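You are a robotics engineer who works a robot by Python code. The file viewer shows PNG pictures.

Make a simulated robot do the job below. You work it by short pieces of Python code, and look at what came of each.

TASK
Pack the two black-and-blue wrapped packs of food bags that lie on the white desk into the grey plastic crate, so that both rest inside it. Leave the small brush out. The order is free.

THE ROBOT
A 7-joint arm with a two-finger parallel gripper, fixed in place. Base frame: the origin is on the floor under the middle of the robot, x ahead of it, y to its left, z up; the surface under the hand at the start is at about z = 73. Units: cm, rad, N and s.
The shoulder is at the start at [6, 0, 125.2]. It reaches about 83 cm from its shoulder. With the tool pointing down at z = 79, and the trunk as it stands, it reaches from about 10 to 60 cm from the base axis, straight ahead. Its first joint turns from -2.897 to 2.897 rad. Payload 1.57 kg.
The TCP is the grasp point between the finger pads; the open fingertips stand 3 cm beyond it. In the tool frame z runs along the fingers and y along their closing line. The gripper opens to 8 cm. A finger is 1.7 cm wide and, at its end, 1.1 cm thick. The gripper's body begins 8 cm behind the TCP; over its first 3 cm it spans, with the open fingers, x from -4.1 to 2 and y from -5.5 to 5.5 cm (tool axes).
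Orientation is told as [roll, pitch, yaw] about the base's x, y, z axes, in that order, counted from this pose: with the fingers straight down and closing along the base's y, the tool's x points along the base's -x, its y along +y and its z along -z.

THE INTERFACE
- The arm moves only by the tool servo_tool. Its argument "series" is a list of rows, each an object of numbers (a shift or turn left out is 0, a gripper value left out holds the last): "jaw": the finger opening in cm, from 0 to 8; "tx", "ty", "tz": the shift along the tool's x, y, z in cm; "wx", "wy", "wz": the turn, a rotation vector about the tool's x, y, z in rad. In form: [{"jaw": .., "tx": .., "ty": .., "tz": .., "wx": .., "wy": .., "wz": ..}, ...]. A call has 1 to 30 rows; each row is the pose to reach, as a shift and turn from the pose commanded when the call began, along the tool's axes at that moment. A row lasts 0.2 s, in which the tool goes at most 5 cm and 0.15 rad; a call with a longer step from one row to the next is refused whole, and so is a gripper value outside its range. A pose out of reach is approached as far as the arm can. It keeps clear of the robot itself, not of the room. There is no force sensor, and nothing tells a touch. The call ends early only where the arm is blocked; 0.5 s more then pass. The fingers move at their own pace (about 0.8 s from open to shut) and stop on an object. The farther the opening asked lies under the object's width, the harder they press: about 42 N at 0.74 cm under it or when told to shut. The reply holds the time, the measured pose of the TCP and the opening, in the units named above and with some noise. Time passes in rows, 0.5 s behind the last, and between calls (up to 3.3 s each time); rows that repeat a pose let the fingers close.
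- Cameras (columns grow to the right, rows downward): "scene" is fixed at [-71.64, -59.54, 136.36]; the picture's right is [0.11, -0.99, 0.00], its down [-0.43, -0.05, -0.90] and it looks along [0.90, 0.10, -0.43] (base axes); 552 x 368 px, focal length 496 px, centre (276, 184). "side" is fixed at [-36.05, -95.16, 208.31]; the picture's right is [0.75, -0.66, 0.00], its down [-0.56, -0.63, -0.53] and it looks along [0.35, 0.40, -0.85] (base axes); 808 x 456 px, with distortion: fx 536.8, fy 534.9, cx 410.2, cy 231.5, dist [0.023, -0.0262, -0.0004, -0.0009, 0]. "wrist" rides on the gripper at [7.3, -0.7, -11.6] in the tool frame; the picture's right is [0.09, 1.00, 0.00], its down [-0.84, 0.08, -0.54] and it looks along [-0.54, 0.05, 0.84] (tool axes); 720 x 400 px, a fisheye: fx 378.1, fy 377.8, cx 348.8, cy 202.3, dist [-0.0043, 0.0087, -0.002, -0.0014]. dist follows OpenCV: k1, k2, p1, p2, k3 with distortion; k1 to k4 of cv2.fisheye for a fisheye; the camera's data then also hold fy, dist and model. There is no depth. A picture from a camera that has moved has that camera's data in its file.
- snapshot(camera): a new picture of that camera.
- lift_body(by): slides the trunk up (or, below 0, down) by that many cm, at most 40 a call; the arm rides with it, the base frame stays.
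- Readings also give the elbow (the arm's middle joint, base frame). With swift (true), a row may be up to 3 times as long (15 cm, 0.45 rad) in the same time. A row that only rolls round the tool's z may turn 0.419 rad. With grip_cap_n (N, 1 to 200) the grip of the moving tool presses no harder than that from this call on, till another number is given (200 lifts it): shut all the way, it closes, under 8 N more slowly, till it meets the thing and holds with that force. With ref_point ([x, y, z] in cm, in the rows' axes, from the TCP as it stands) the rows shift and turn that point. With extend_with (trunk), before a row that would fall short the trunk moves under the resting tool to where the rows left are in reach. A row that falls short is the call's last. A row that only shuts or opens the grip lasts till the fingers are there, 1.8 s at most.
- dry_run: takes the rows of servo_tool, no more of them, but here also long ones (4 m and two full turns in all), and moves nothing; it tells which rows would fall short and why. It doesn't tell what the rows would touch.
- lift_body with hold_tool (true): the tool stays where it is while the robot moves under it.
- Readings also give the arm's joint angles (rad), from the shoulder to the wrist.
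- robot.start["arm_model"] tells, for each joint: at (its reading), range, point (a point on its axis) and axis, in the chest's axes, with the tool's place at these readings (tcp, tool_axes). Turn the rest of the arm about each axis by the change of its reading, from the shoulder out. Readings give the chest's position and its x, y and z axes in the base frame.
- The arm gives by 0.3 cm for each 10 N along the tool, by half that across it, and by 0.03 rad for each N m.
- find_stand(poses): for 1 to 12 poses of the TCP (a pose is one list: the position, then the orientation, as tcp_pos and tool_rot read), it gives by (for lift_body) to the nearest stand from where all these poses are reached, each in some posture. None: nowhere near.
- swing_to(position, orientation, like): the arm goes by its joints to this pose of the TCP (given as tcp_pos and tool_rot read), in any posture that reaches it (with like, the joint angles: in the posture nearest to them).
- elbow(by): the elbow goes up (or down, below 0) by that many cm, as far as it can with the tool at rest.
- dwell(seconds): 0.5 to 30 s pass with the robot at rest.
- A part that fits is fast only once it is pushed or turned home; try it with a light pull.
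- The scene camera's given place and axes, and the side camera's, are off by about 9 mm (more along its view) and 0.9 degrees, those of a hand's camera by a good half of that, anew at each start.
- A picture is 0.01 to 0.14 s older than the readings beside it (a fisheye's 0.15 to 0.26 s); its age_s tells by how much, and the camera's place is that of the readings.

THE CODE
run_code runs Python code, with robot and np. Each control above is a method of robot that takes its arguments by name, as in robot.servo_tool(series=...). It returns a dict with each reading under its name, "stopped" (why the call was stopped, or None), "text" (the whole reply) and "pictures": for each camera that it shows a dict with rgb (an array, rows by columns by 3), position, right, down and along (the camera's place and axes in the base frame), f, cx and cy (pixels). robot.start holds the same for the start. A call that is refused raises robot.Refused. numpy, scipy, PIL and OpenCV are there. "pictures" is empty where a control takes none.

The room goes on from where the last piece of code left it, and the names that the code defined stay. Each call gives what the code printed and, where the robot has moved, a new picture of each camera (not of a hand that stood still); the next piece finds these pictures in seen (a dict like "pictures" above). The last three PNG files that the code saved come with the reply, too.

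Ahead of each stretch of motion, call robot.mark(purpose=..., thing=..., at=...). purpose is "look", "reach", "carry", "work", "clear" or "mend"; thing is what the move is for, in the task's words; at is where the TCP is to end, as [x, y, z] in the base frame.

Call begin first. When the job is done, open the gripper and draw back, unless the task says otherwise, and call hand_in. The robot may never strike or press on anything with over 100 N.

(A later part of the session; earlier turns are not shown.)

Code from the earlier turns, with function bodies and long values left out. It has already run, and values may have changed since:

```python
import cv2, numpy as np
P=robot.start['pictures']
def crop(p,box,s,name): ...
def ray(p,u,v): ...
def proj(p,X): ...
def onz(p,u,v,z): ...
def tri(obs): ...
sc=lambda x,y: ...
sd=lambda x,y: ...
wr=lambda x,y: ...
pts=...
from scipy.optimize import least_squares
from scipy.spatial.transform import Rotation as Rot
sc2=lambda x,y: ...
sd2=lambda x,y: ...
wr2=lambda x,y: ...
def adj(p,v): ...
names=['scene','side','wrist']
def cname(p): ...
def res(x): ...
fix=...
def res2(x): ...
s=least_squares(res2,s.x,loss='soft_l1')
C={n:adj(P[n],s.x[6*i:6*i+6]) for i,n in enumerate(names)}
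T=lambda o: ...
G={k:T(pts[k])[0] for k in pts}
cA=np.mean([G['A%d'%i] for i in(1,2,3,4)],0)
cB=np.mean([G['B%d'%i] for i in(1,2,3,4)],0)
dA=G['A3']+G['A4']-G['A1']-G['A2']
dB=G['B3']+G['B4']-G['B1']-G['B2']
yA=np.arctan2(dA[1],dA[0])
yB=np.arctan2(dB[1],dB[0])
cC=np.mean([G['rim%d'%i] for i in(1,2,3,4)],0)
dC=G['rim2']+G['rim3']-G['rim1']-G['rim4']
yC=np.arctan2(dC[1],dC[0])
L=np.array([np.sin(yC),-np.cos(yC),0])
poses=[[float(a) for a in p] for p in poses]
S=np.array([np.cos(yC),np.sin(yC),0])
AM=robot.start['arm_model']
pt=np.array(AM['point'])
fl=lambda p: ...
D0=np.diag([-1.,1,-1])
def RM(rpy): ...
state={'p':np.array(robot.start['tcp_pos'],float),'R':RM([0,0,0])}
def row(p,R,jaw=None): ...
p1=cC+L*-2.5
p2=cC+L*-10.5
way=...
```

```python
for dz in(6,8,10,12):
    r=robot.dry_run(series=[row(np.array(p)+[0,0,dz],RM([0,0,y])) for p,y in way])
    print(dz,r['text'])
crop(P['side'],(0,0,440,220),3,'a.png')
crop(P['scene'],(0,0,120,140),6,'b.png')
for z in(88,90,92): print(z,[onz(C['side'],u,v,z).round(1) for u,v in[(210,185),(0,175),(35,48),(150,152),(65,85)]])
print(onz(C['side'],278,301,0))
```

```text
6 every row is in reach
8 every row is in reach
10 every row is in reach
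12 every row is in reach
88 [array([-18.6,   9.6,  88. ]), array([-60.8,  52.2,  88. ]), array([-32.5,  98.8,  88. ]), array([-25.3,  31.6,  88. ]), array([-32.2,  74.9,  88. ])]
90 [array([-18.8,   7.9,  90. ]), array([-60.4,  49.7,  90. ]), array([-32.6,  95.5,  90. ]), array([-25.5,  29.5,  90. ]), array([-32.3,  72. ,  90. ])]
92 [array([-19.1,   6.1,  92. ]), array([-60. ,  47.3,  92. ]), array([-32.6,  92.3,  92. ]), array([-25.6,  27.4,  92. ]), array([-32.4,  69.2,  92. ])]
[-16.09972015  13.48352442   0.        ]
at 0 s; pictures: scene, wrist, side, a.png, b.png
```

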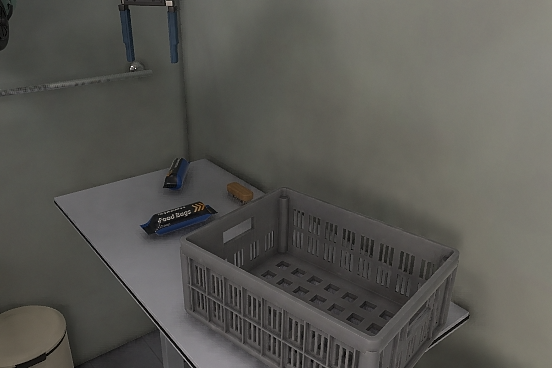

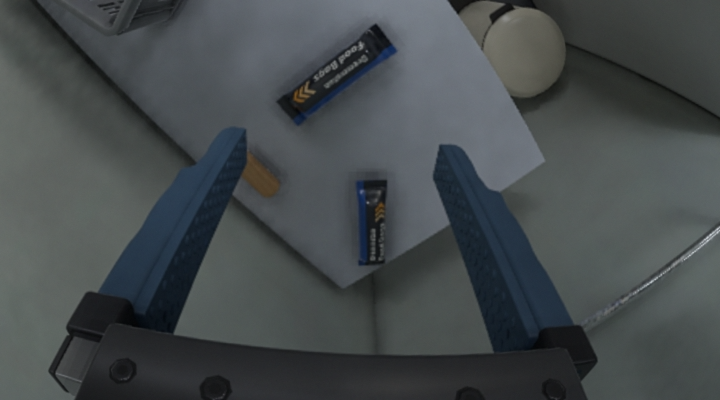

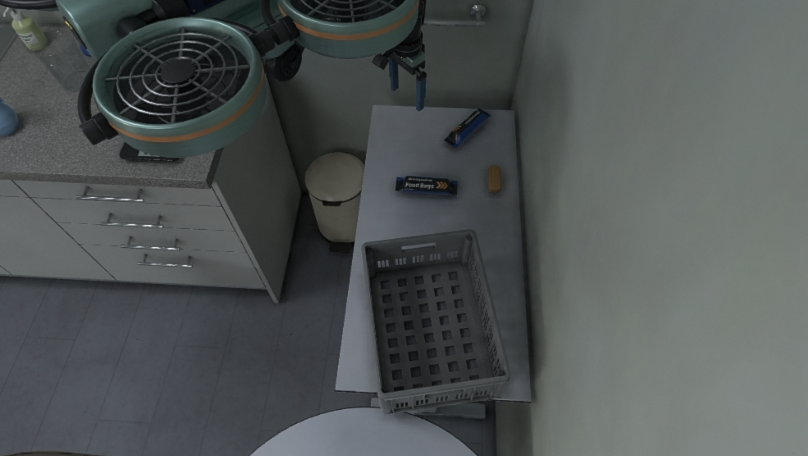

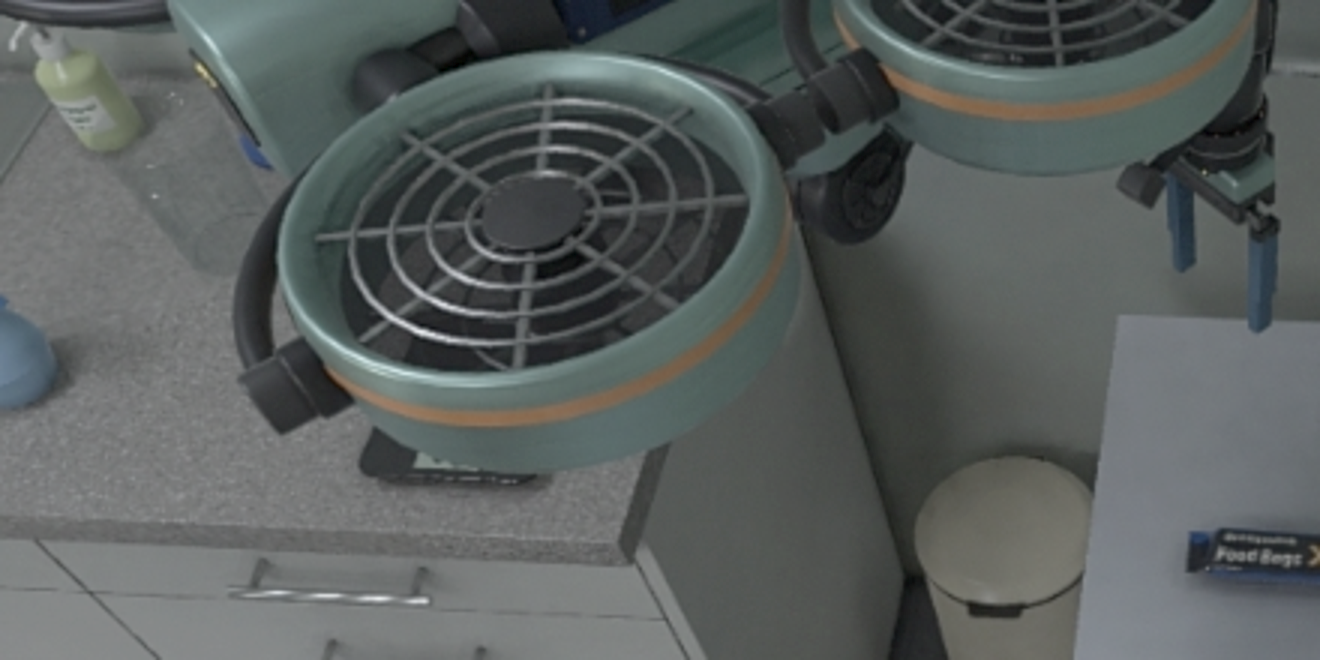

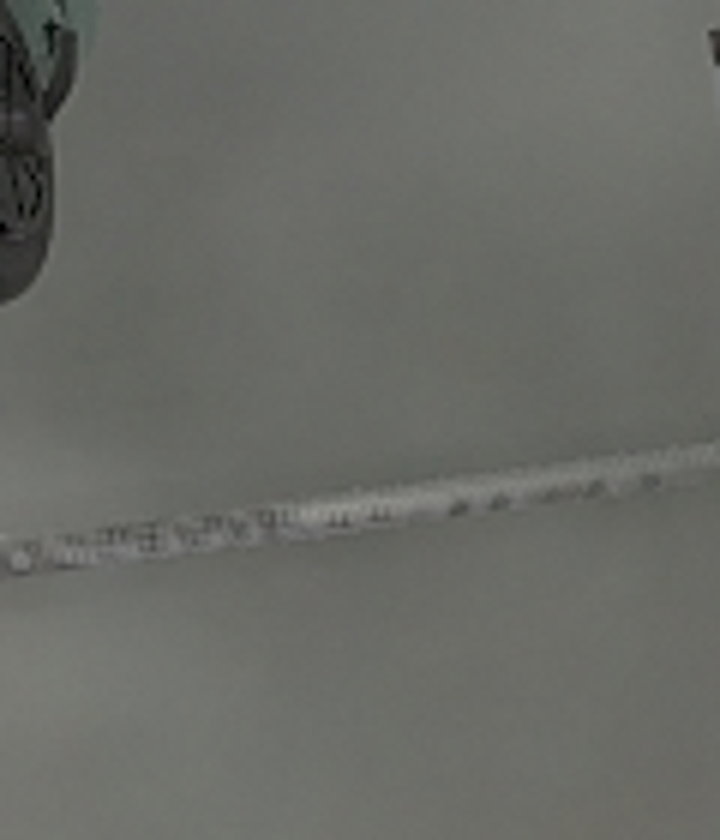

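```python
from scipy.interpolate import PchipInterpolator, BSpline
def sync(r):
    state['p']=np.array(r['tcp_pos'],float);state['R']=RM(r['tool_rot']);state['yaw']=r['tool_rot'][2]
state['yaw']=0.
def plan(ctrl,vmax=4.0,wmax=.12,jaw=None,ein=.3,eout=.4):
    """ctrl: control points [x,y,z,yaw] of a clamped B-spline beginning at the present pose"""
    c=np.array([[*state['p'],state['yaw']]]+[list(a) for a in ctrl],float)
    k=min(3,len(c)-1);n=len(c)
    t=np.r_[np.zeros(k),np.linspace(0,1,n-k+1),np.ones(k)]
    q=BSpline(t,c,k)(np.linspace(0,1,600))
    d=np.maximum(np.linalg.norm(np.diff(q[:,:3],axis=0),axis=1)/vmax,abs(np.diff(q[:,3]))/wmax)
    s=np.r_[0,np.cumsum(d)]
    u=np.linspace(0,1,400);v=np.minimum(1,np.minimum(.15+u/ein,.1+(1-u)/eout));cs=np.r_[0,np.cumsum((v[1:]+v[:-1])/2)]/399
    N=max(2,int(np.ceil(s[-1]/cs[-1])))
    ss=np.interp(np.arange(1,N+1)/N,u,cs/cs[-1])*s[-1]
    Q=np.stack([np.interp(ss,s,q[:,i]) for i in range(4)],1)
    return Q
def rows(Q,jaw=None):
    return [row(q[:3],RM([0,0,q[3]]),(jaw[i] if hasattr(jaw,'__len__') else jaw)) for i,q in enumerate(Q)]
def go(Q,jaw=None,extra=[],**kw):
    r=robot.servo_tool(series=rows(Q,jaw)+extra,**kw)
    print(r['text'])
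    if r['stopped'] is None and np.linalg.norm(np.array(r['tcp_pos'])-Q[-1,:3])<.4:
        state['p']=Q[-1,:3].copy();state['R']=RM([0,0,Q[-1,3]]);state['yaw']=Q[-1,3]
    else: sync(r);print('RESYNC')
    return r
robot.mark(purpose='reach',thing='nearer pack of food bags',at=fl([*cA[:2],76.8]))
r=robot.lift_body(by=-12);print(r['text']);sync(r)
if r['stopped'] is None:
    Q=plan([[*cA[:2],96,yA],[*cA[:2],85,yA]])
    print(Q.round(2));r=go(Q,8)
```

```text
t: 2.1
tcp_pos: [26.2, -23.16, 106.57]
tool_rot: [0.001, 0.0, -0.001]
finger_gap: 8.01
joint angles: [-0.258, 1.803, 1.148, 2.122, 1.143, 1.792, 1.178]
elbow: [34.34, 4.58, 121.32]
trunk travel left (down, up): [-50.7, 48.3]
chest position: [-0.08, 0.06, 113.27]
chest axes: [[1.0, 0.0, 0.0001], [0.0, 1.0, 0.0], [-0.0001, 0.0, 1.0]]
[[ 2.6480e+01 -2.3200e+01  1.0610e+02 -4.0000e-02]
 [ 2.7040e+01 -2.3270e+01  1.0513e+02 -1.1000e-01]
 [ 2.7870e+01 -2.3380e+01  1.0357e+02 -2.1000e-01]
 [ 2.8800e+01 -2.3500e+01  1.0167e+02 -3.3000e-01]
 [ 2.9720e+01 -2.3620e+01  9.9500e+01 -4.5000e-01]
 [ 3.0650e+01 -2.3740e+01  9.6940e+01 -5.7000e-01]
 [ 3.1570e+01 -2.3860e+01  9.3620e+01 -6.8000e-01]
 [ 3.2210e+01 -2.3940e+01  9.0170e+01 -7.6000e-01]
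 [ 3.2480e+01 -2.3980e+01  8.7560e+01 -8.0000e-01]
 [ 3.2560e+01 -2.3990e+01  8.5840e+01 -8.1000e-01]
 [ 3.2560e+01 -2.3990e+01  8.5000e+01 -8.1000e-01]]
t: 4.7
tcp_pos: [32.49, -23.89, 84.96]
tool_rot: [-0.002, 0.001, -0.811]
finger_gap: 8.01
joint angles: [-0.304, 1.466, 1.693, 2.056, 1.717, 1.51, 2.19]
elbow: [35.31, 6.07, 109.64]
joints allow a turn about the tool's z of: [0.698, -5.236]
trunk travel left (down, up): [-50.7, 48.3]
chest position: [-0.07, 0.06, 113.26]
chest axes: [[1.0, 0.0, 0.0], [0.0, 1.0, 0.0], [0.0, 0.0, 1.0]]
at 5 s; pictures: scene, wrist, side
```

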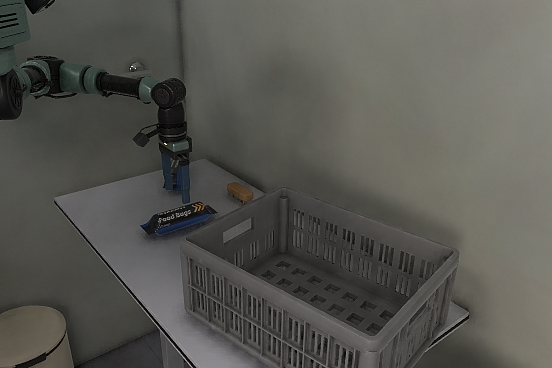

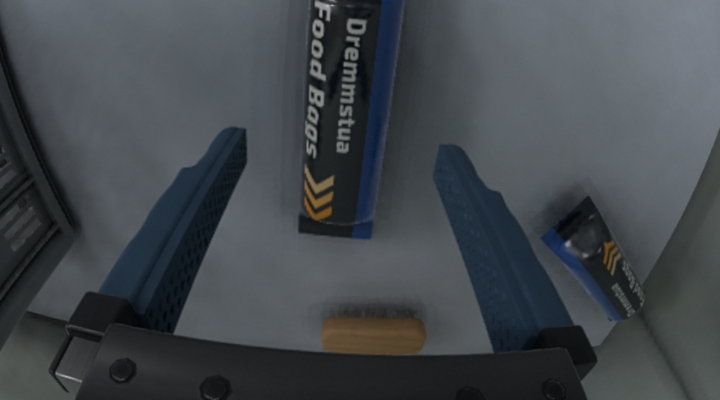

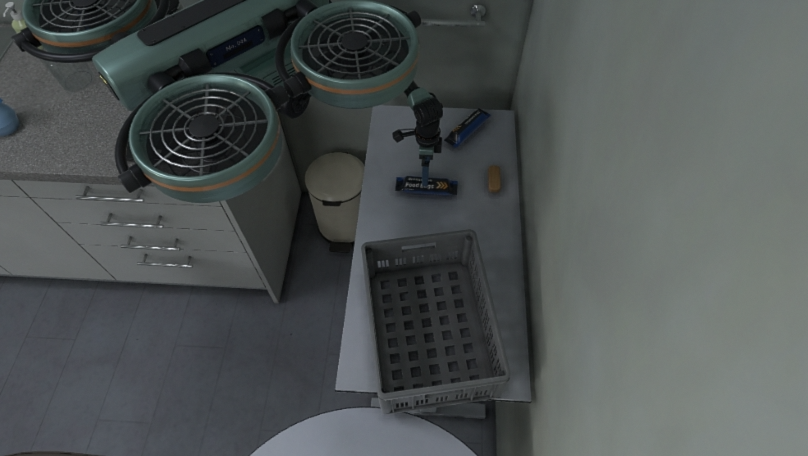

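```python
W=seen['wrist'];W1=W
def totool(X): return state['R'].T@(np.array(X)-state['p'])
im=W['rgb'].copy()
for k in['A3','A4','B1','B2','B3','B4']:
    u,v=proj(W,G[k])[0];print(k,round(u,1),round(v,1))
print('A3',tri([(W,298.5,233),(C['wrist'],*wr(224,406)[1:])]),'A4',tri([(W,372,238.5),(C['wrist'],*wr(312,503)[1:])]))
for n,u,v,z in[('A3',298.5,233,75.5),('A4',372,238.5,75.5),('L',309,5,76.5),('R',405,5,76),('L',305,120,76.5),('R',392,120,76),('L',302,200,76.5),('R',379,200,76)]:
    print(n,totool(onz(W,u,v,z)).round(2))
for u,v in[(246,128),(440,145)]: print(totool(onz(W,u,v,state['p'][2]-3)).round(2))
crop(W,(200,0,500,260),4,'a.png')
crop(W,(510,170,680,340),6,'b.png')
```

```text
A3 301.3 237.7
A4 373.1 243.2
B1 589.9 202.6
B2 543.7 239.0
B3 610.8 323.1
B4 645.2 295.4
A3 (array([ 37.14, -32.67,  75.12]), [0.17, 0.17]) A4 (array([ 41.19, -29.19,  74.65]), [0.09, 0.09])
A3 [-9.03 -2.78  9.5 ]
A4 [-9.02  2.44  9.5 ]
L [ 6.27 -2.65  8.5 ]
R [6.74 2.31 9.  ]
L [-0.2 -2.5  8.5]
R [0.08 2.47 9.  ]
L [-5.59 -2.5   8.5 ]
R [-5.44  2.42  9.  ]
[ 1.37 -4.5   3.  ]
[1.33 3.79 3.  ]
at 5 s; pictures: a.png, b.png
```

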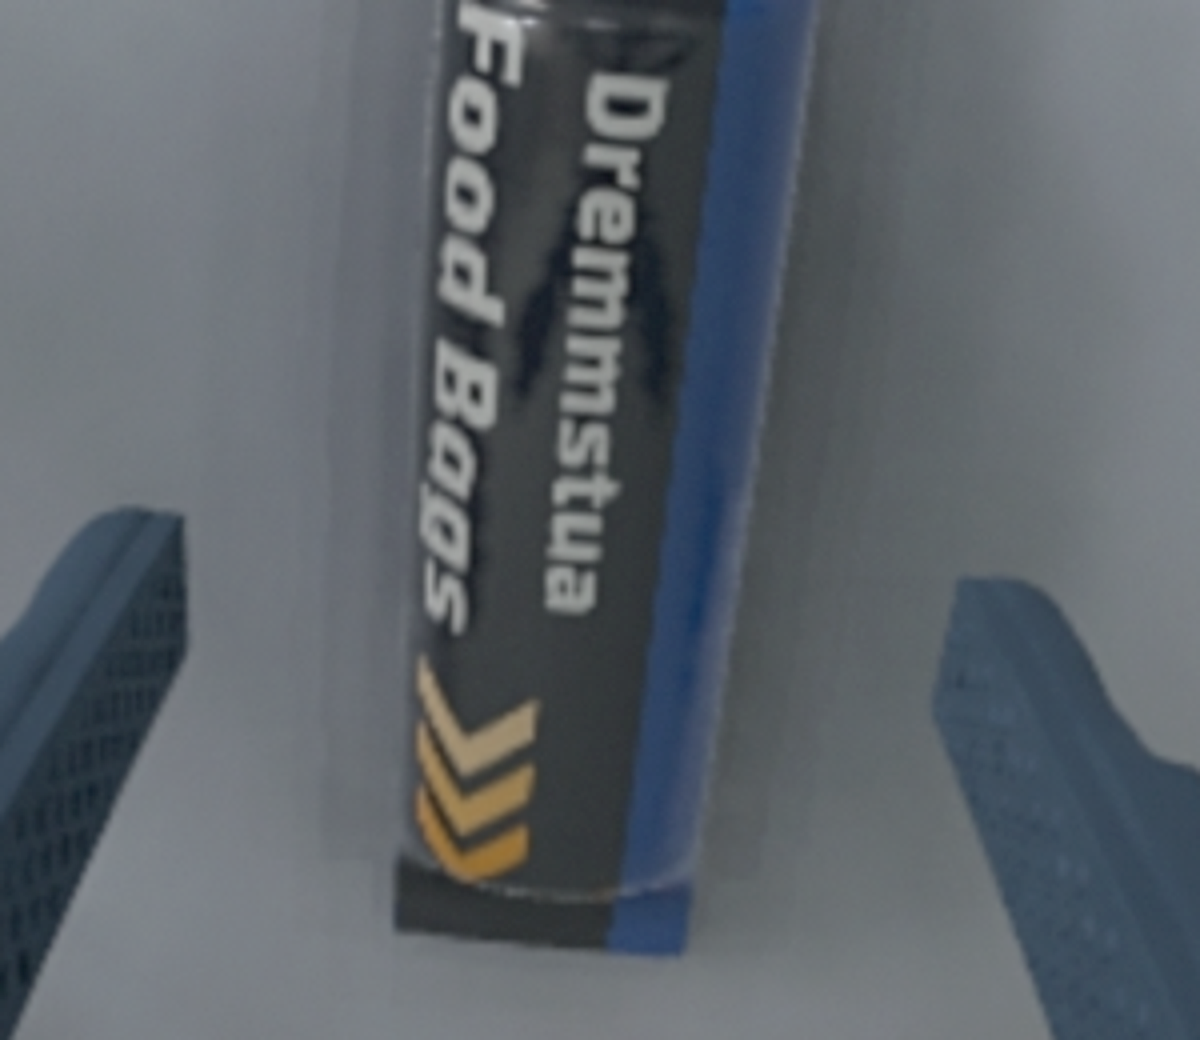

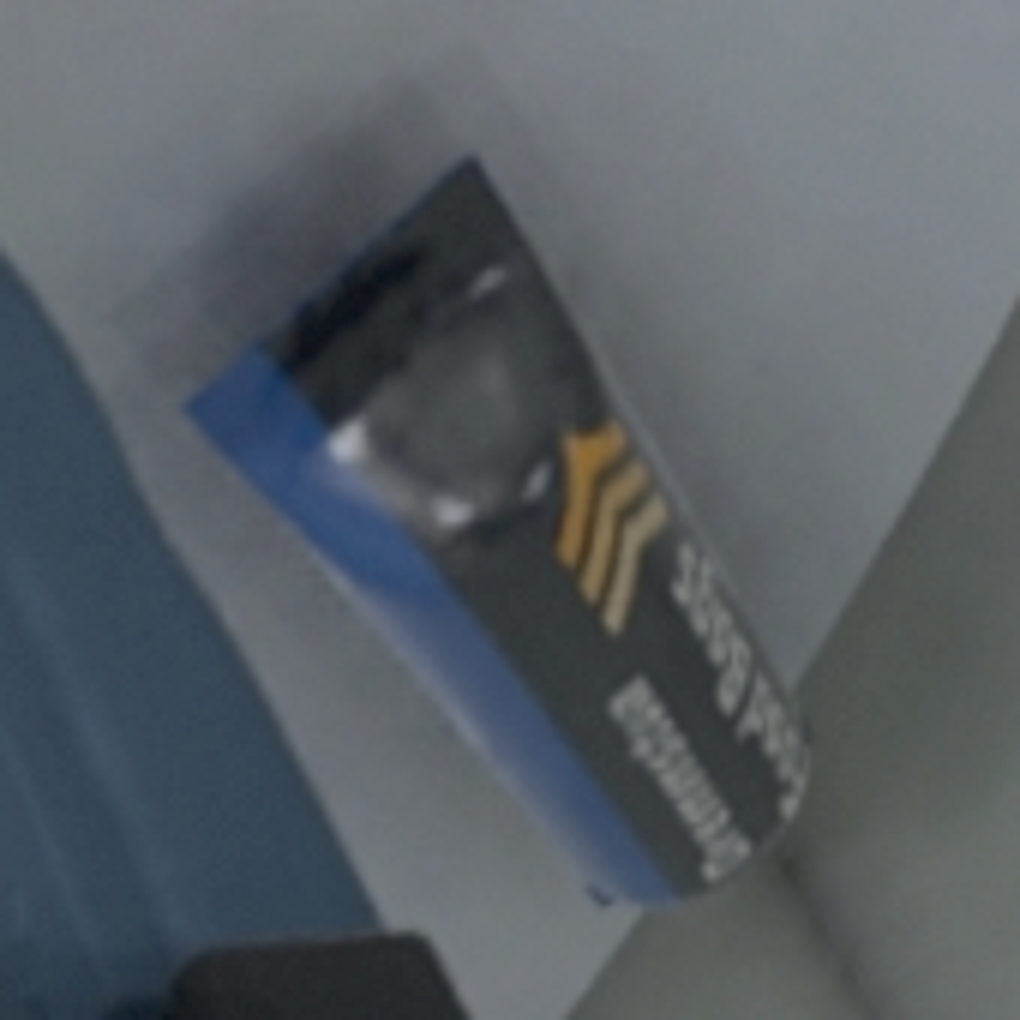

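```python
g=state['p']+state['R']@np.array([0,.15,0]);g[2]=76.9
Q=plan([[*g,yA]],vmax=2.5)
last=rows(Q)[-1]
r=go(Q,8,extra=[dict(last,jaw=8),dict(last,jaw=0)],grip_cap_n=20)
```

```text
t: 7.9
tcp_pos: [32.57, -23.91, 76.86]
tool_rot: [-0.001, 0.001, -0.811]
finger_gap: 4.98
joint angles: [-0.291, 1.346, 1.868, 1.965, 1.895, 1.389, 2.217]
elbow: [34.85, 5.6, 105.59]
joints allow a turn about the tool's z of: [0.873, -5.585]
trunk travel left (down, up): [-50.7, 48.3]
chest position: [-0.07, 0.06, 113.27]
chest axes: [[1.0, 0.0, 0.0], [0.0, 1.0, 0.0], [0.0, 0.0, 1.0]]
at 8 s; pictures: scene, wrist, side
```

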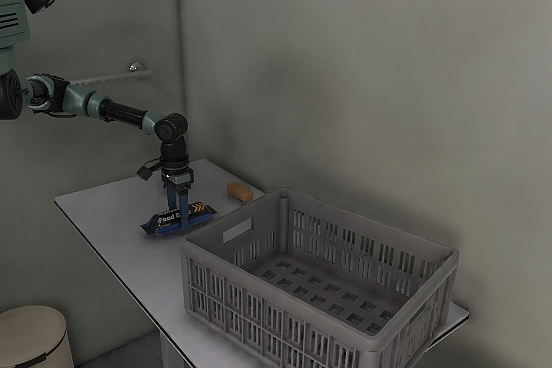

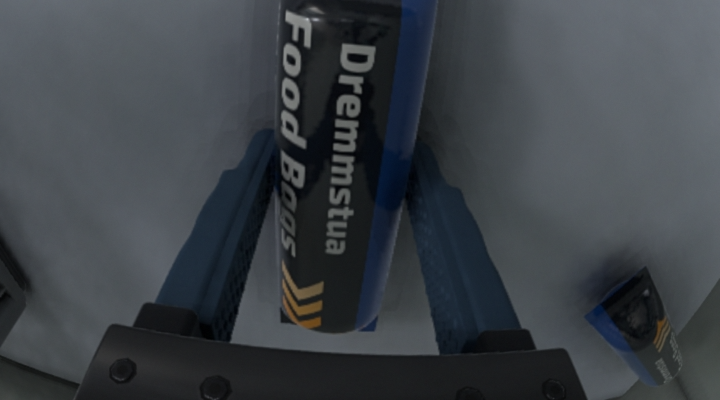

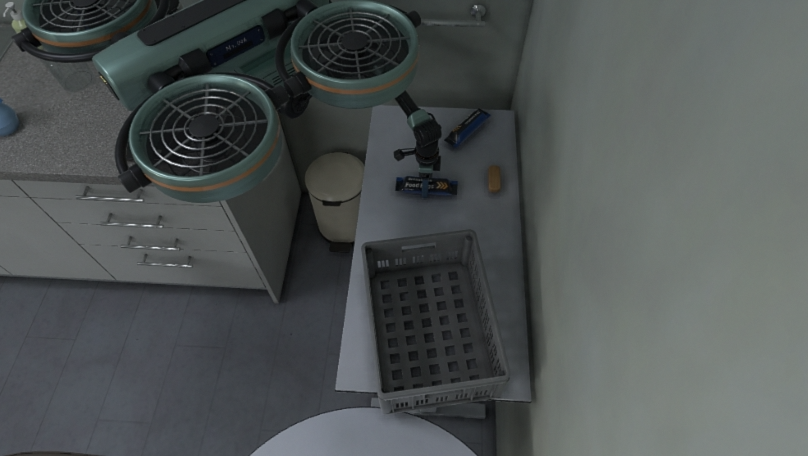

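```python
g=state['p'].copy()
Q=plan([[g[0],g[1],88,yA],[g[0]-2,g[1]-2,100,yA],[*( (g+p1)/2)[:2],100,(yA+yC)/2],[*p1[:2],101,yC],[*p1[:2],92,yC]],vmax=4,ein=.25,eout=.3)
print(np.c_[Q,(Q[:,:3]-cC)@L,(Q[:,:3]-cC)@S].round(1))
d=robot.dry_run(series=rows(Q)+[row([*p1[:2],78.7],RM([0,0,yC]))]);print(d['text'])
l=(Q[:,:3]-cC)@L;ok=Q[(l>-27)&(l<-12),2].min()>96.5
if ok and 'every row' in d['text']:
    robot.mark(purpose='carry',thing='nearer pack of food bags',at=fl([*p1[:2],78.7]))
    r=go(Q)
```

```text
[[ 3.270e+01 -2.390e+01  7.790e+01 -8.000e-01 -4.620e+01  6.700e+00]
 [ 3.270e+01 -2.390e+01  7.960e+01 -8.000e-01 -4.620e+01  6.700e+00]
 [ 3.260e+01 -2.400e+01  8.210e+01 -8.000e-01 -4.610e+01  6.700e+00]
 [ 3.240e+01 -2.420e+01  8.530e+01 -8.000e-01 -4.580e+01  6.600e+00]
 [ 3.200e+01 -2.460e+01  8.910e+01 -8.000e-01 -4.520e+01  6.500e+00]
 [ 3.120e+01 -2.550e+01  9.290e+01 -8.000e-01 -4.410e+01  6.300e+00]
 [ 2.970e+01 -2.710e+01  9.610e+01 -8.000e-01 -4.190e+01  6.000e+00]
 [ 2.750e+01 -2.950e+01  9.830e+01 -8.000e-01 -3.870e+01  5.500e+00]
 [ 2.500e+01 -3.230e+01  9.940e+01 -8.000e-01 -3.490e+01  4.900e+00]
 [ 2.240e+01 -3.520e+01  9.990e+01 -7.000e-01 -3.110e+01  4.300e+00]
 [ 1.970e+01 -3.810e+01  1.001e+02 -7.000e-01 -2.720e+01  3.700e+00]
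 [ 1.710e+01 -4.110e+01  1.002e+02 -7.000e-01 -2.330e+01  3.200e+00]
 [ 1.450e+01 -4.400e+01  1.003e+02 -7.000e-01 -1.940e+01  2.600e+00]
 [ 1.180e+01 -4.700e+01  1.003e+02 -7.000e-01 -1.550e+01  2.000e+00]
 [ 9.200e+00 -4.990e+01  1.001e+02 -6.000e-01 -1.160e+01  1.400e+00]
 [ 6.700e+00 -5.260e+01  9.930e+01 -6.000e-01 -7.900e+00  8.000e-01]
 [ 4.800e+00 -5.480e+01  9.780e+01 -6.000e-01 -5.100e+00  4.000e-01]
 [ 3.700e+00 -5.600e+01  9.590e+01 -6.000e-01 -3.400e+00  1.000e-01]
 [ 3.200e+00 -5.650e+01  9.400e+01 -6.000e-01 -2.700e+00  0.000e+00]
 [ 3.100e+00 -5.670e+01  9.270e+01 -6.000e-01 -2.500e+00  0.000e+00]
 [ 3.100e+00 -5.670e+01  9.200e+01 -6.000e-01 -2.500e+00 -0.000e+00]]
every row is in reach
t: 12.6
tcp_pos: [2.8, -56.8, 92.09]
tool_rot: [0.0, 0.001, -0.578]
finger_gap: 0.02
joint angles: [1.19, 1.627, 1.634, 0.871, 1.487, 1.559, 1.66]
elbow: [14.43, -28.71, 114.65]
joints allow a turn about the tool's z of: [1.222, -4.712]
trunk travel left (down, up): [-50.7, 48.3]
chest position: [-0.0, 0.01, 113.34]
chest axes: [[1.0, 0.0, 0.0], [0.0, 1.0, 0.0], [0.0, 0.0, 1.0]]
at 13 s; pictures: scene, wrist, side
```

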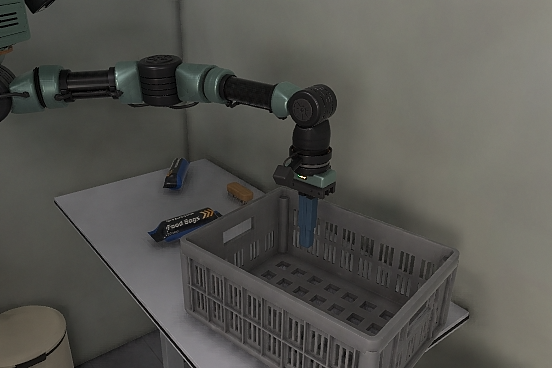

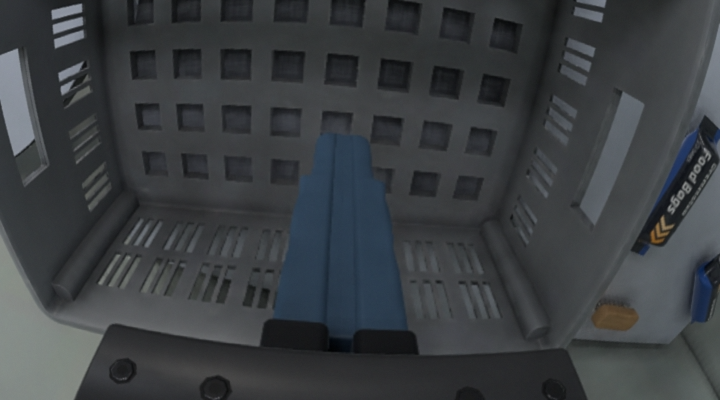

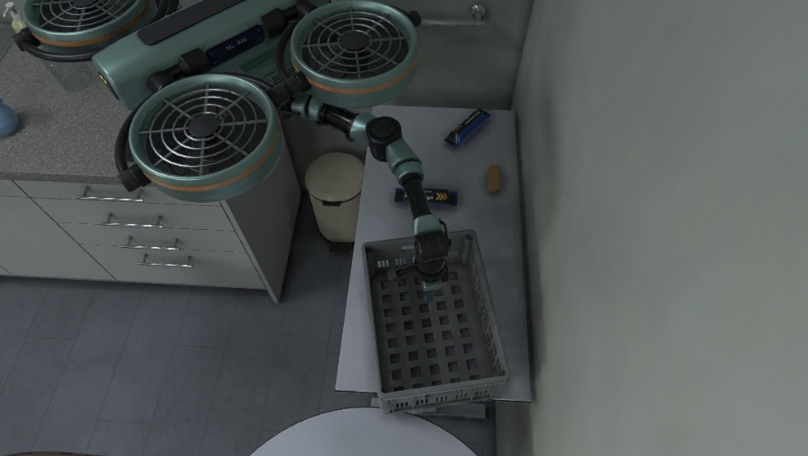

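```python
S2={k:dict(v) for k,v in seen.items()}
crop(S2['scene'],(120,140,300,260),6,'a.png')
crop(S2['side'],(360,90,540,240),6,'b.png')
crop(S2['wrist'],(570,90,720,350),4,'c.png')
```

```text
at 13 s; pictures: a.png, b.png, c.png
```

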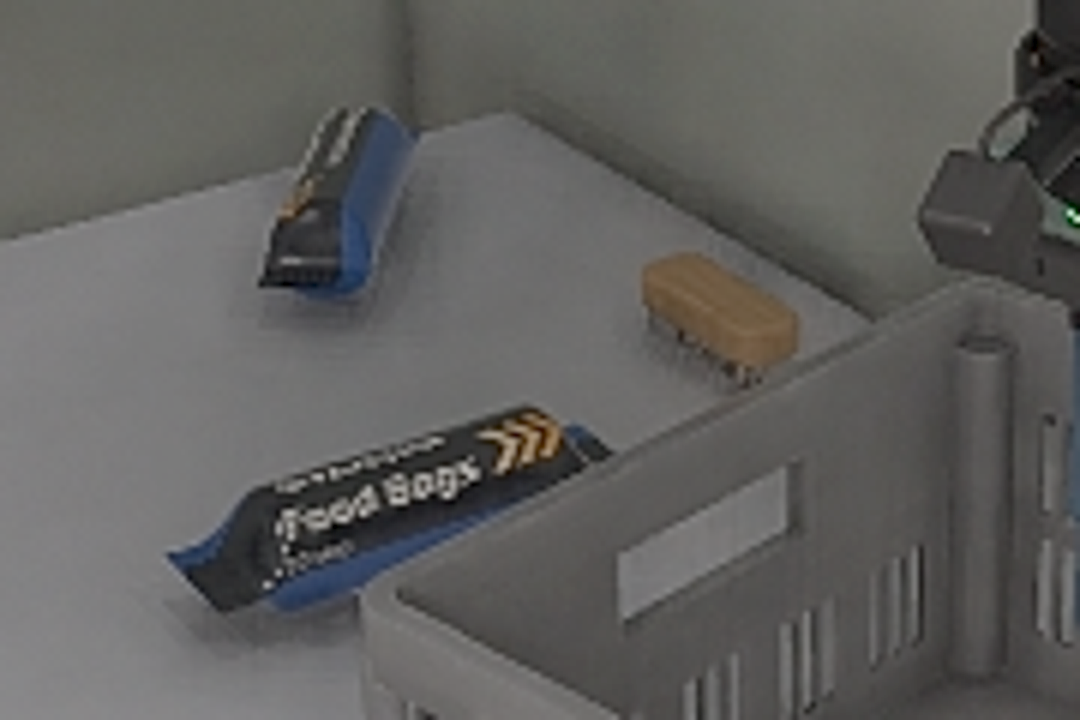

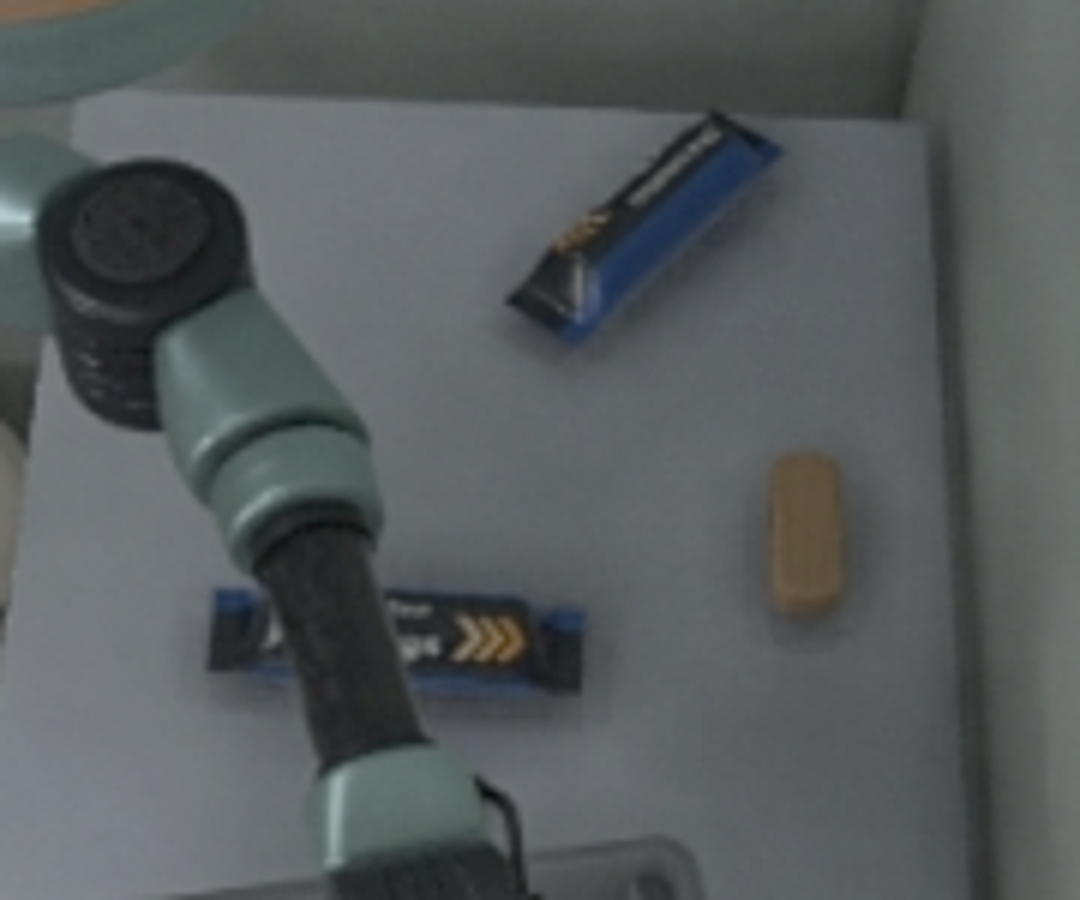

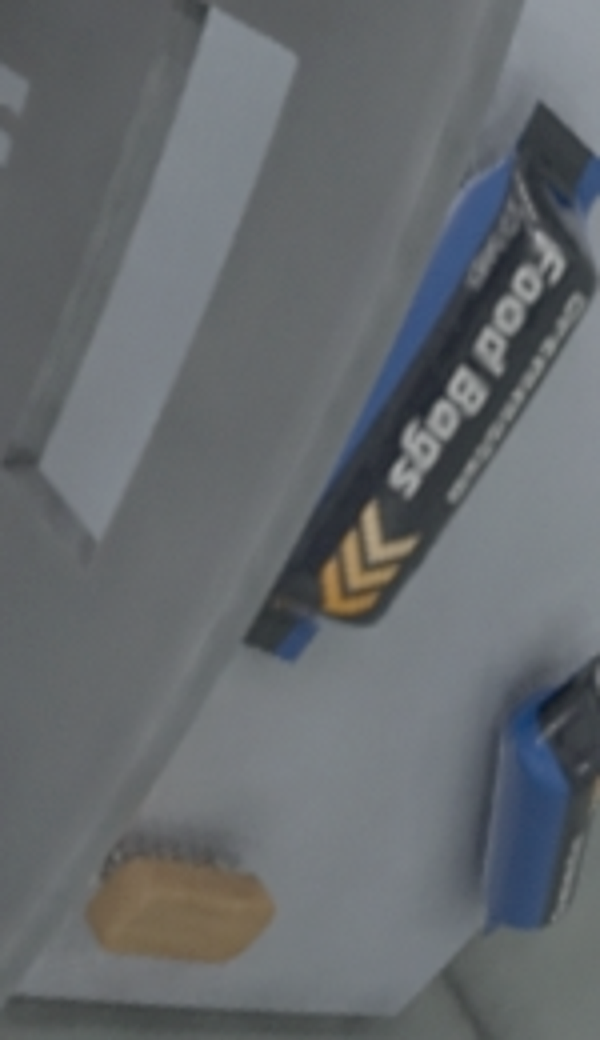

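```python
def cs(n,x,y):
    if n=='scene': return (C[n],120+(x+.5)/6-.5,140+(y+.5)/6-.5)
    if n=='side': return (C[n],360+(x+.5)/6-.5,90+(y+.5)/6-.5)
    return (S2['wrist'],570+(x+.5)/4-.5,90+(y+.5)/4-.5)
a1=tri([cs('scene',165,553),cs('side',214,590)]);a2=tri([cs('scene',222,614),cs('side',206,670),cs('wrist',540,100)])
a3=tri([cs('side',581,693),cs('wrist',244,640)]);a4=tri([cs('scene',580,424),cs('side',585,611),cs('wrist',295,661)])
print(a1,a2,a3,a4)
aa=np.array([onz(*cs('side',x,y),75.55) for x,y in[(214,590),(206,670),(581,693),(585,611)]])
cA2=aa.mean(0);d=aa[2]+aa[3]-aa[0]-aa[1];yA2=np.arctan2(d[1],d[0]);print(cA2,yA2,np.linalg.norm(cA2-cA))
g=state['p'].copy()
Q=plan([[g[0]+.5,g[1]+.5,99,yC],[*((g+cA2)/2)[:2],99,(yC+yA2)/2],[*cA2[:2],98,yA2],[*cA2[:2],85,yA2]],vmax=4.3,ein=.25,eout=.35)
np.set_printoptions(suppress=True)
l=(Q[:,:3]-cC)@L;print(np.c_[Q,l].round(2))
if Q[(l>-27)&(l<-12),2].min()>96:
    robot.mark(purpose='mend',thing='nearer pack of food bags',at=fl([*cA2[:2],76.5]))
    r=go(Q,8,grip_cap_n=200)
```

```text
(array([ 24.69, -18.55,  76.  ]), [0.03, 0.03]) (array([ 21.13, -21.91,  75.48]), [0.2, 0.22, 0.4]) (array([ 34.01, -35.25,  76.14]), [0.41, 0.41]) (array([ 38.03, -31.93,  75.4 ]), [0.23, 0.11, 0.3])
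[ 29.65779307 -26.86940362  75.55      ] -0.8036841940919927 4.093634763482432
[[  3.19 -56.55  93.13  -0.58  -2.7 ]
 [  3.83 -55.85  95.08  -0.59  -3.64]
 [  5.5  -53.98  97.07  -0.6   -6.11]
 [  8.09 -51.08  98.27  -0.62  -9.96]
 [ 10.84 -47.99  98.73  -0.64 -14.05]
 [ 13.61 -44.88  98.82  -0.67 -18.17]
 [ 16.38 -41.77  98.75  -0.69 -22.29]
 [ 19.15 -38.66  98.6   -0.72 -26.41]
 [ 21.9  -35.57  98.2   -0.74 -30.51]
 [ 24.59 -32.55  97.23  -0.76 -34.51]
 [ 27.01 -29.83  95.25  -0.78 -38.11]
 [ 28.6  -28.05  92.37  -0.79 -40.47]
 [ 29.32 -27.25  89.56  -0.8  -41.54]
 [ 29.58 -26.96  87.32  -0.8  -41.93]
 [ 29.65 -26.88  85.79  -0.8  -42.03]
 [ 29.66 -26.87  85.    -0.8  -42.04]]
t: 16.2
tcp_pos: [29.76, -26.9, 84.8]
tool_rot: [-0.001, -0.004, -0.803]
finger_gap: 7.97
joint angles: [-0.185, 1.499, 1.714, 2.054, 1.705, 1.477, 2.063]
elbow: [36.09, 2.69, 110.51]
joints allow a turn about the tool's z of: [0.873, -5.236]
trunk travel left (down, up): [-50.7, 48.3]
chest position: [-0.02, -0.07, 113.16]
chest axes: [[1.0, 0.0, 0.0], [0.0, 1.0, 0.0], [0.0, 0.0, 1.0]]
at 16 s; pictures: scene, wrist, side
```

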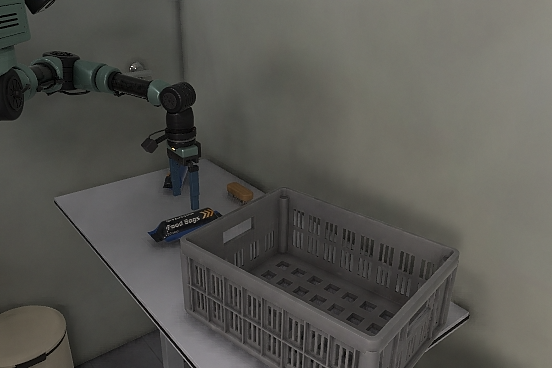

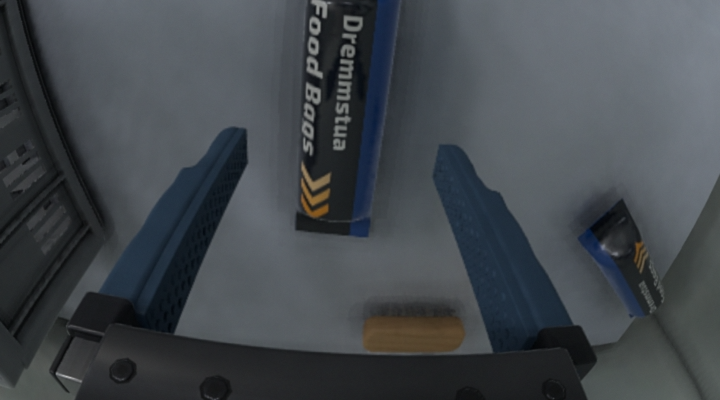

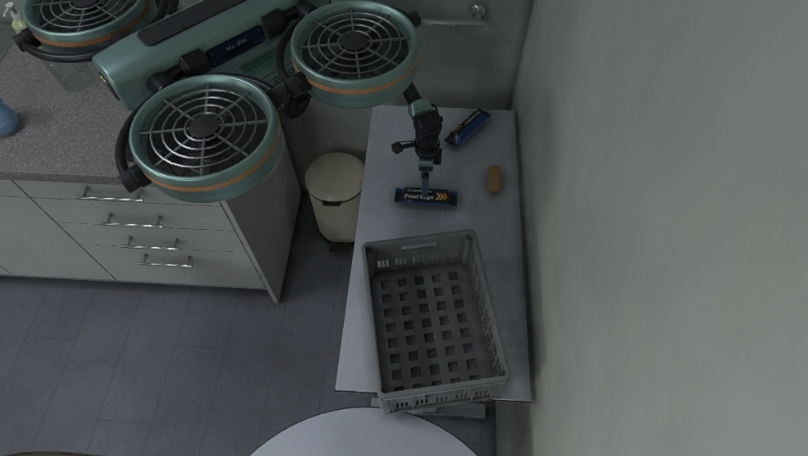

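```python
W3=robot.snapshot(camera='wrist')['pictures']['wrist'];W2=S2['wrist'];W0=P['wrist']
crop(W3,(560,180,680,360),6,'a.png')
crop(W2,(100,0,560,240),3,'b.png')
crop(W3,(200,100,480,260),5,'c.png')
print(W3['position'],W3['along'])
```

```text
[ 24.08 -21.92  96.39] [ 0.4128 -0.3551 -0.8388]
at 16 s; pictures: a.png, b.png, c.png
```

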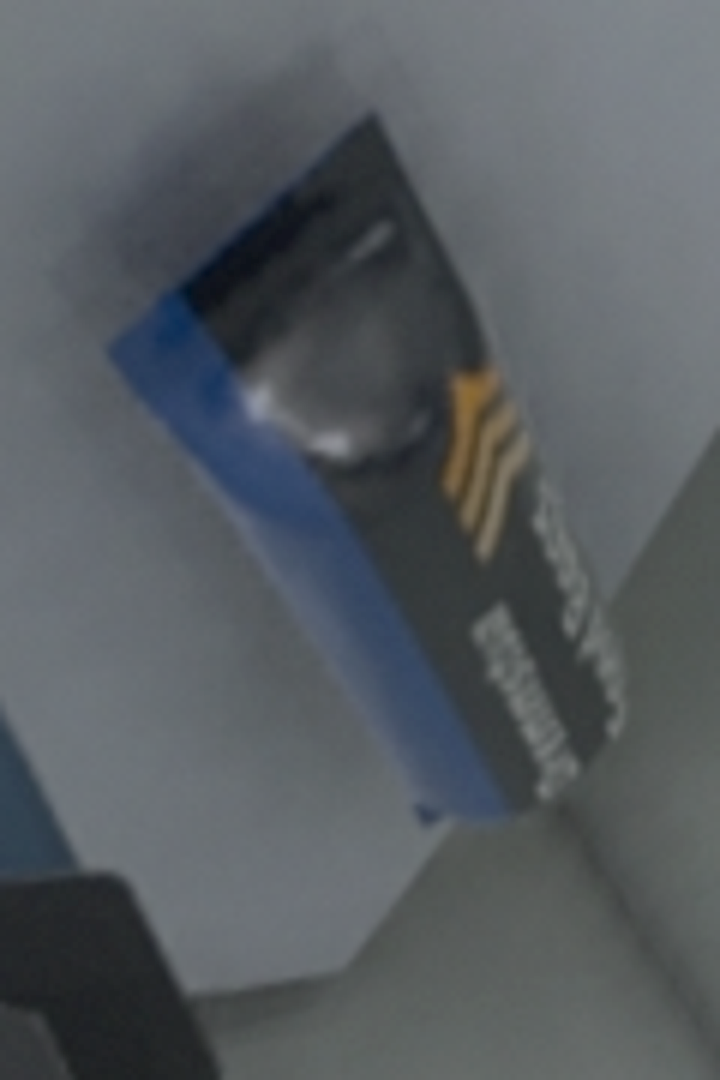

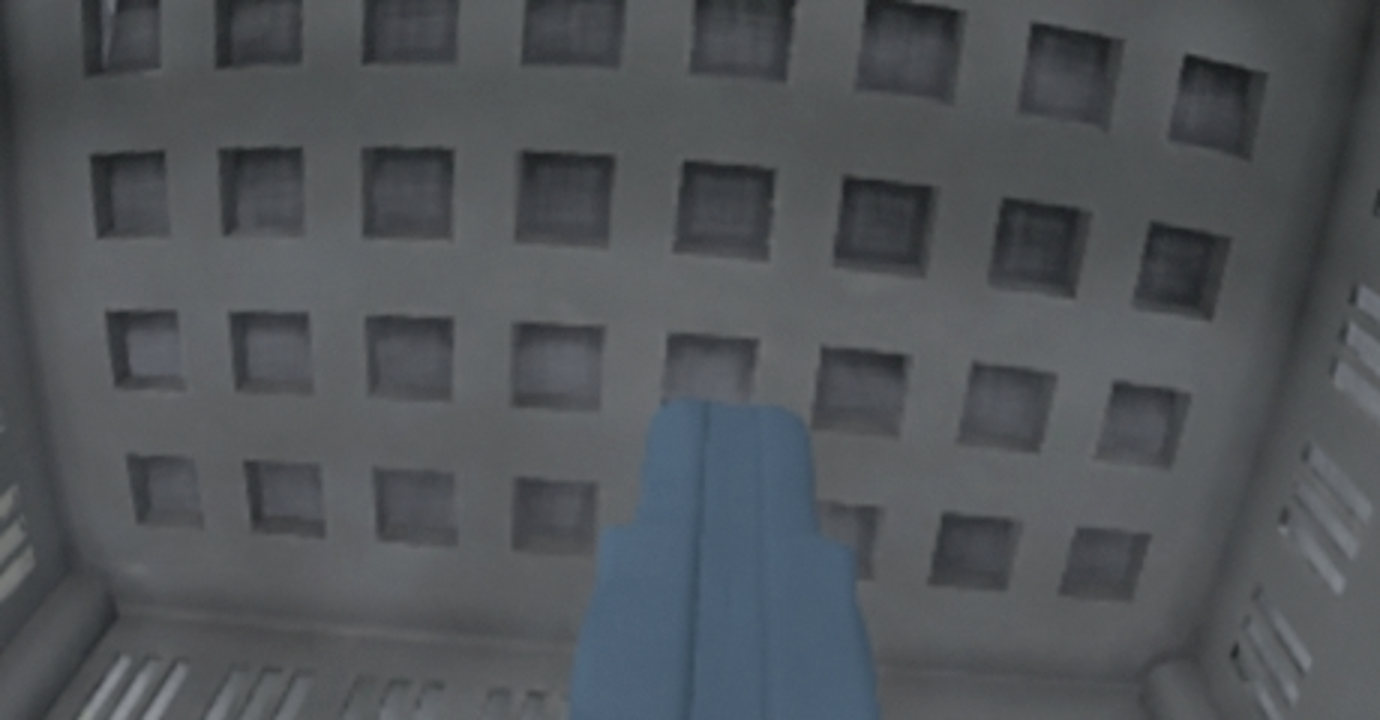

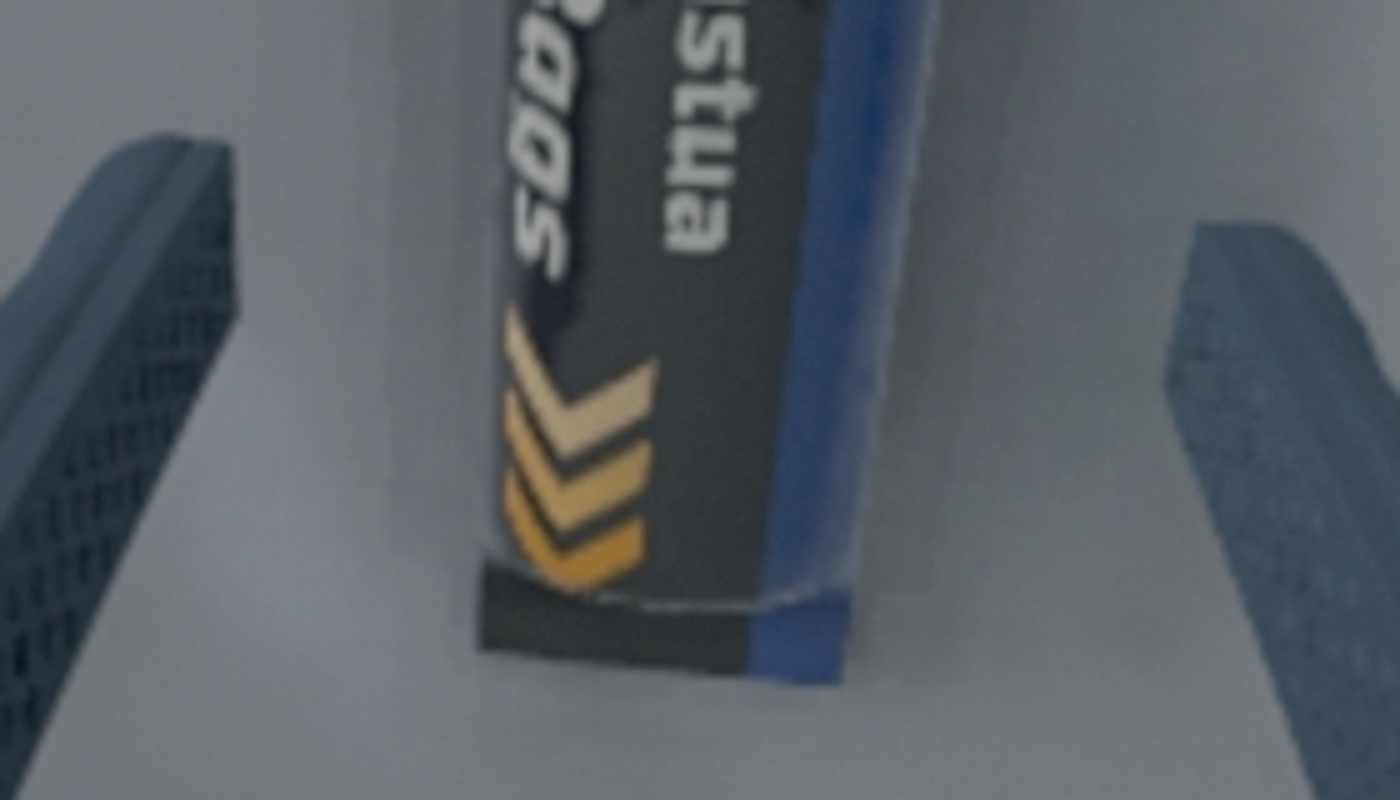

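```python
cams={'scene':P['scene'],'side':P['side'],'W0':W0,'W1':W1,'W2':W2,'W3':W3}
def cc(x0,y0,s): return lambda x,y:(x0+(x+.5)/s-.5,y0+(y+.5)/s-.5)
OB={k:[({'scene':'scene','side':'side','wrist':'W0'}[cname(p)],u,v) for p,u,v in pts[k]] for k in pts}
OB['B2']=OB['B2'][1:]
f=cc(510,170,6);OB['B1'].append(('W1',*f(472,155)));OB['B2'].append(('W1',*f(184,408)));OB['B3'].append(('W1',*f(602,907)))
f=cc(560,180,6);OB['B1'].append(('W3',*f(374,110)));OB['B2'].append(('W3',*f(106,348)));OB['B3'].append(('W3',*f(426,828)));OB['desk far'].append(('W3',*f(344,970)))
f=cc(200,0,4);OB['A3'].append(('W1',*f(394,930)));OB['A4'].append(('W1',*f(686,955)))
f=cc(100,0,3);OB['hole1'].append(('W2',*f(1105,564)));OB['hole2'].append(('W2',*f(1143,425)));OB['hole3'].append(('W2',*f(415,508)));OB['hole4'].append(('W2',*f(410,357)))
f2=cc(570,90,4);OB['desk far'].append(('W2',*f2(397,1016)))
f=cc(200,100,5)
OB['a3']=[('side',*cs('side',581,693)[1:]),('W2',*f2(244,640)),('W3',*f(477,650))]
OB['a4']=[('side',*cs('side',585,611)[1:]),('W2',*f2(295,661)),('W3',*f(843,686))]
OB['a2']=[('side',*cs('side',206,670)[1:]),('scene',*cs('scene',222,614)[1:]),('W2',*f2(540,100))]
OB['a1']=[('side',*cs('side',214,590)[1:]),('scene',*cs('scene',165,553)[1:])]
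tips=[((.75,-4,3),f(230,143)),((-.75,-4,3),f(240,318)),((.75,4,3),f(1197,223)),((-.75,4,3),f(1163,382))]
def wadj(p,v):
    B=np.array([p['right'],p['down'],p['along']]).T
    return adj(p,np.r_[B@v[:3],B@v[3:]])
keys=list(OB)
def mk(x):
    return {n:(adj(p,x[0:6]) if n=='scene' else adj(p,x[6:12]) if n=='side' else wadj(p,x[12:18])) for n,p in cams.items()}
rr=robot.snapshot(camera='wrist')
Bc=np.array([W3['right'],W3['down'],W3['along']]).T
R3=RM(r['tool_rot']);p3=np.array(r['tcp_pos'])
def res3(x):
    K=mk(x);o=[]
    for i,sg in enumerate((1,1,.55)): o+=list(x[6*i:6*i+3]/(.55*sg))+list(x[6*i+3:6*i+6]/(.009*sg))
    for k,X in zip(keys,x[18:].reshape(-1,3)):
        for n,u,v in OB[k]: o+=list((proj(K[n],X)[0]-[u,v])/(1.5 if n[0]=='W' else .7))
    d=x[18:].reshape(-1,3)[[keys.index(k) for k in keys if 'desk' in k],2];o+=list((d-d.mean())/.1)
    for X,ob in fix:
        for n,u,v in ob: o+=list((proj(K[n],X)[0]-[u,v])/.8)
    for t,uv in tips: o+=list((proj(K['W3'],p3+R3@np.array(t))[0]-uv)/4)
    return np.array(o)
x0=np.r_[np.zeros(18),np.concatenate([tri([(cams[n],u,v) for n,u,v in OB[k]])[0] for k in keys])]
s3=least_squares(res3,x0,loss='soft_l1');print(s3.cost,s3.x[:18].reshape(3,6).round(3))
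H=dict(zip(keys,s3.x[18:].reshape(-1,3)));K=mk(s3.x);wv=s3.x[12:18]
cov=np.linalg.inv(s3.jac.T@s3.jac);sd_=np.sqrt(np.diag(cov))[18:].reshape(-1,3)
for k,e in zip(keys,sd_): print(k,H[k].round(2),e.round(2))
ca=np.mean([H['a%d'%i] for i in(1,2,3,4)],0);print(ca,totool(ca))
```

```text
17.771896993244297 [[-0.478 -0.044  0.187 -0.013 -0.008  0.003]
 [-0.082 -0.041  0.199 -0.002  0.009 -0.002]
 [ 0.236  0.538  0.382  0.002  0.004  0.   ]]
desk far [ 78.28 -18.86  72.81] [0.42 0.22 0.28]
desk left [43.68 15.55 72.82] [0.31 0.29 0.28]
A1 [ 28.04 -15.42  75.54] [0.27 0.19 0.32]
A2 [ 24.37 -18.92  75.29] [0.23 0.17 0.3 ]
A3 [ 37.44 -32.64  75.31] [0.16 0.14 0.23]
A4 [ 41.2  -29.05  75.35] [0.19 0.14 0.25]
B1 [ 49.54 -14.02  75.21] [0.37 0.17 0.38]
B2 [ 49.89 -19.05  75.55] [0.39 0.15 0.42]
B3 [ 68.68 -16.6   75.34] [0.45 0.18 0.33]
B4 [ 68.45 -11.46  74.93] [0.84 0.5  1.  ]
rim1 [  0.45 -35.6   90.27] [0.27 0.18 0.3 ]
rim2 [ 23.84 -50.79  89.73] [0.21 0.17 0.27]
rim3 [  2.65 -82.2   90.37] [0.26 0.21 0.29]
rim4 [-20.   -67.06  90.38] [0.23 0.18 0.31]
desk near [  8.4  -88.98  72.82] [0.26 0.25 0.28]
hole1 [ 17.55 -51.55  74.54] [0.31 0.15 0.39]
hole2 [ 13.52 -48.95  74.61] [0.27 0.16 0.38]
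hole3 [  5.9  -69.16  74.69] [0.19 0.18 0.32]
hole4 [  1.95 -66.54  74.62] [0.16 0.17 0.31]
handleL [  8.27 -40.68  87.51] [0.28 0.17 0.3 ]
a3 [ 34.29 -35.16  75.71] [0.26 0.3  0.48]
a4 [ 38.28 -31.87  75.27] [0.19 0.14 0.26]
a2 [ 21.4  -21.94  75.4 ] [0.3  0.24 0.34]
a1 [ 24.81 -18.54  75.8 ] [0.39 0.26 0.39]
[ 29.69569419 -26.87783397  75.54435609] [-0.03237478  0.02143453  9.45564391]
at 16 s; pictures: none, as the robot has not moved
```

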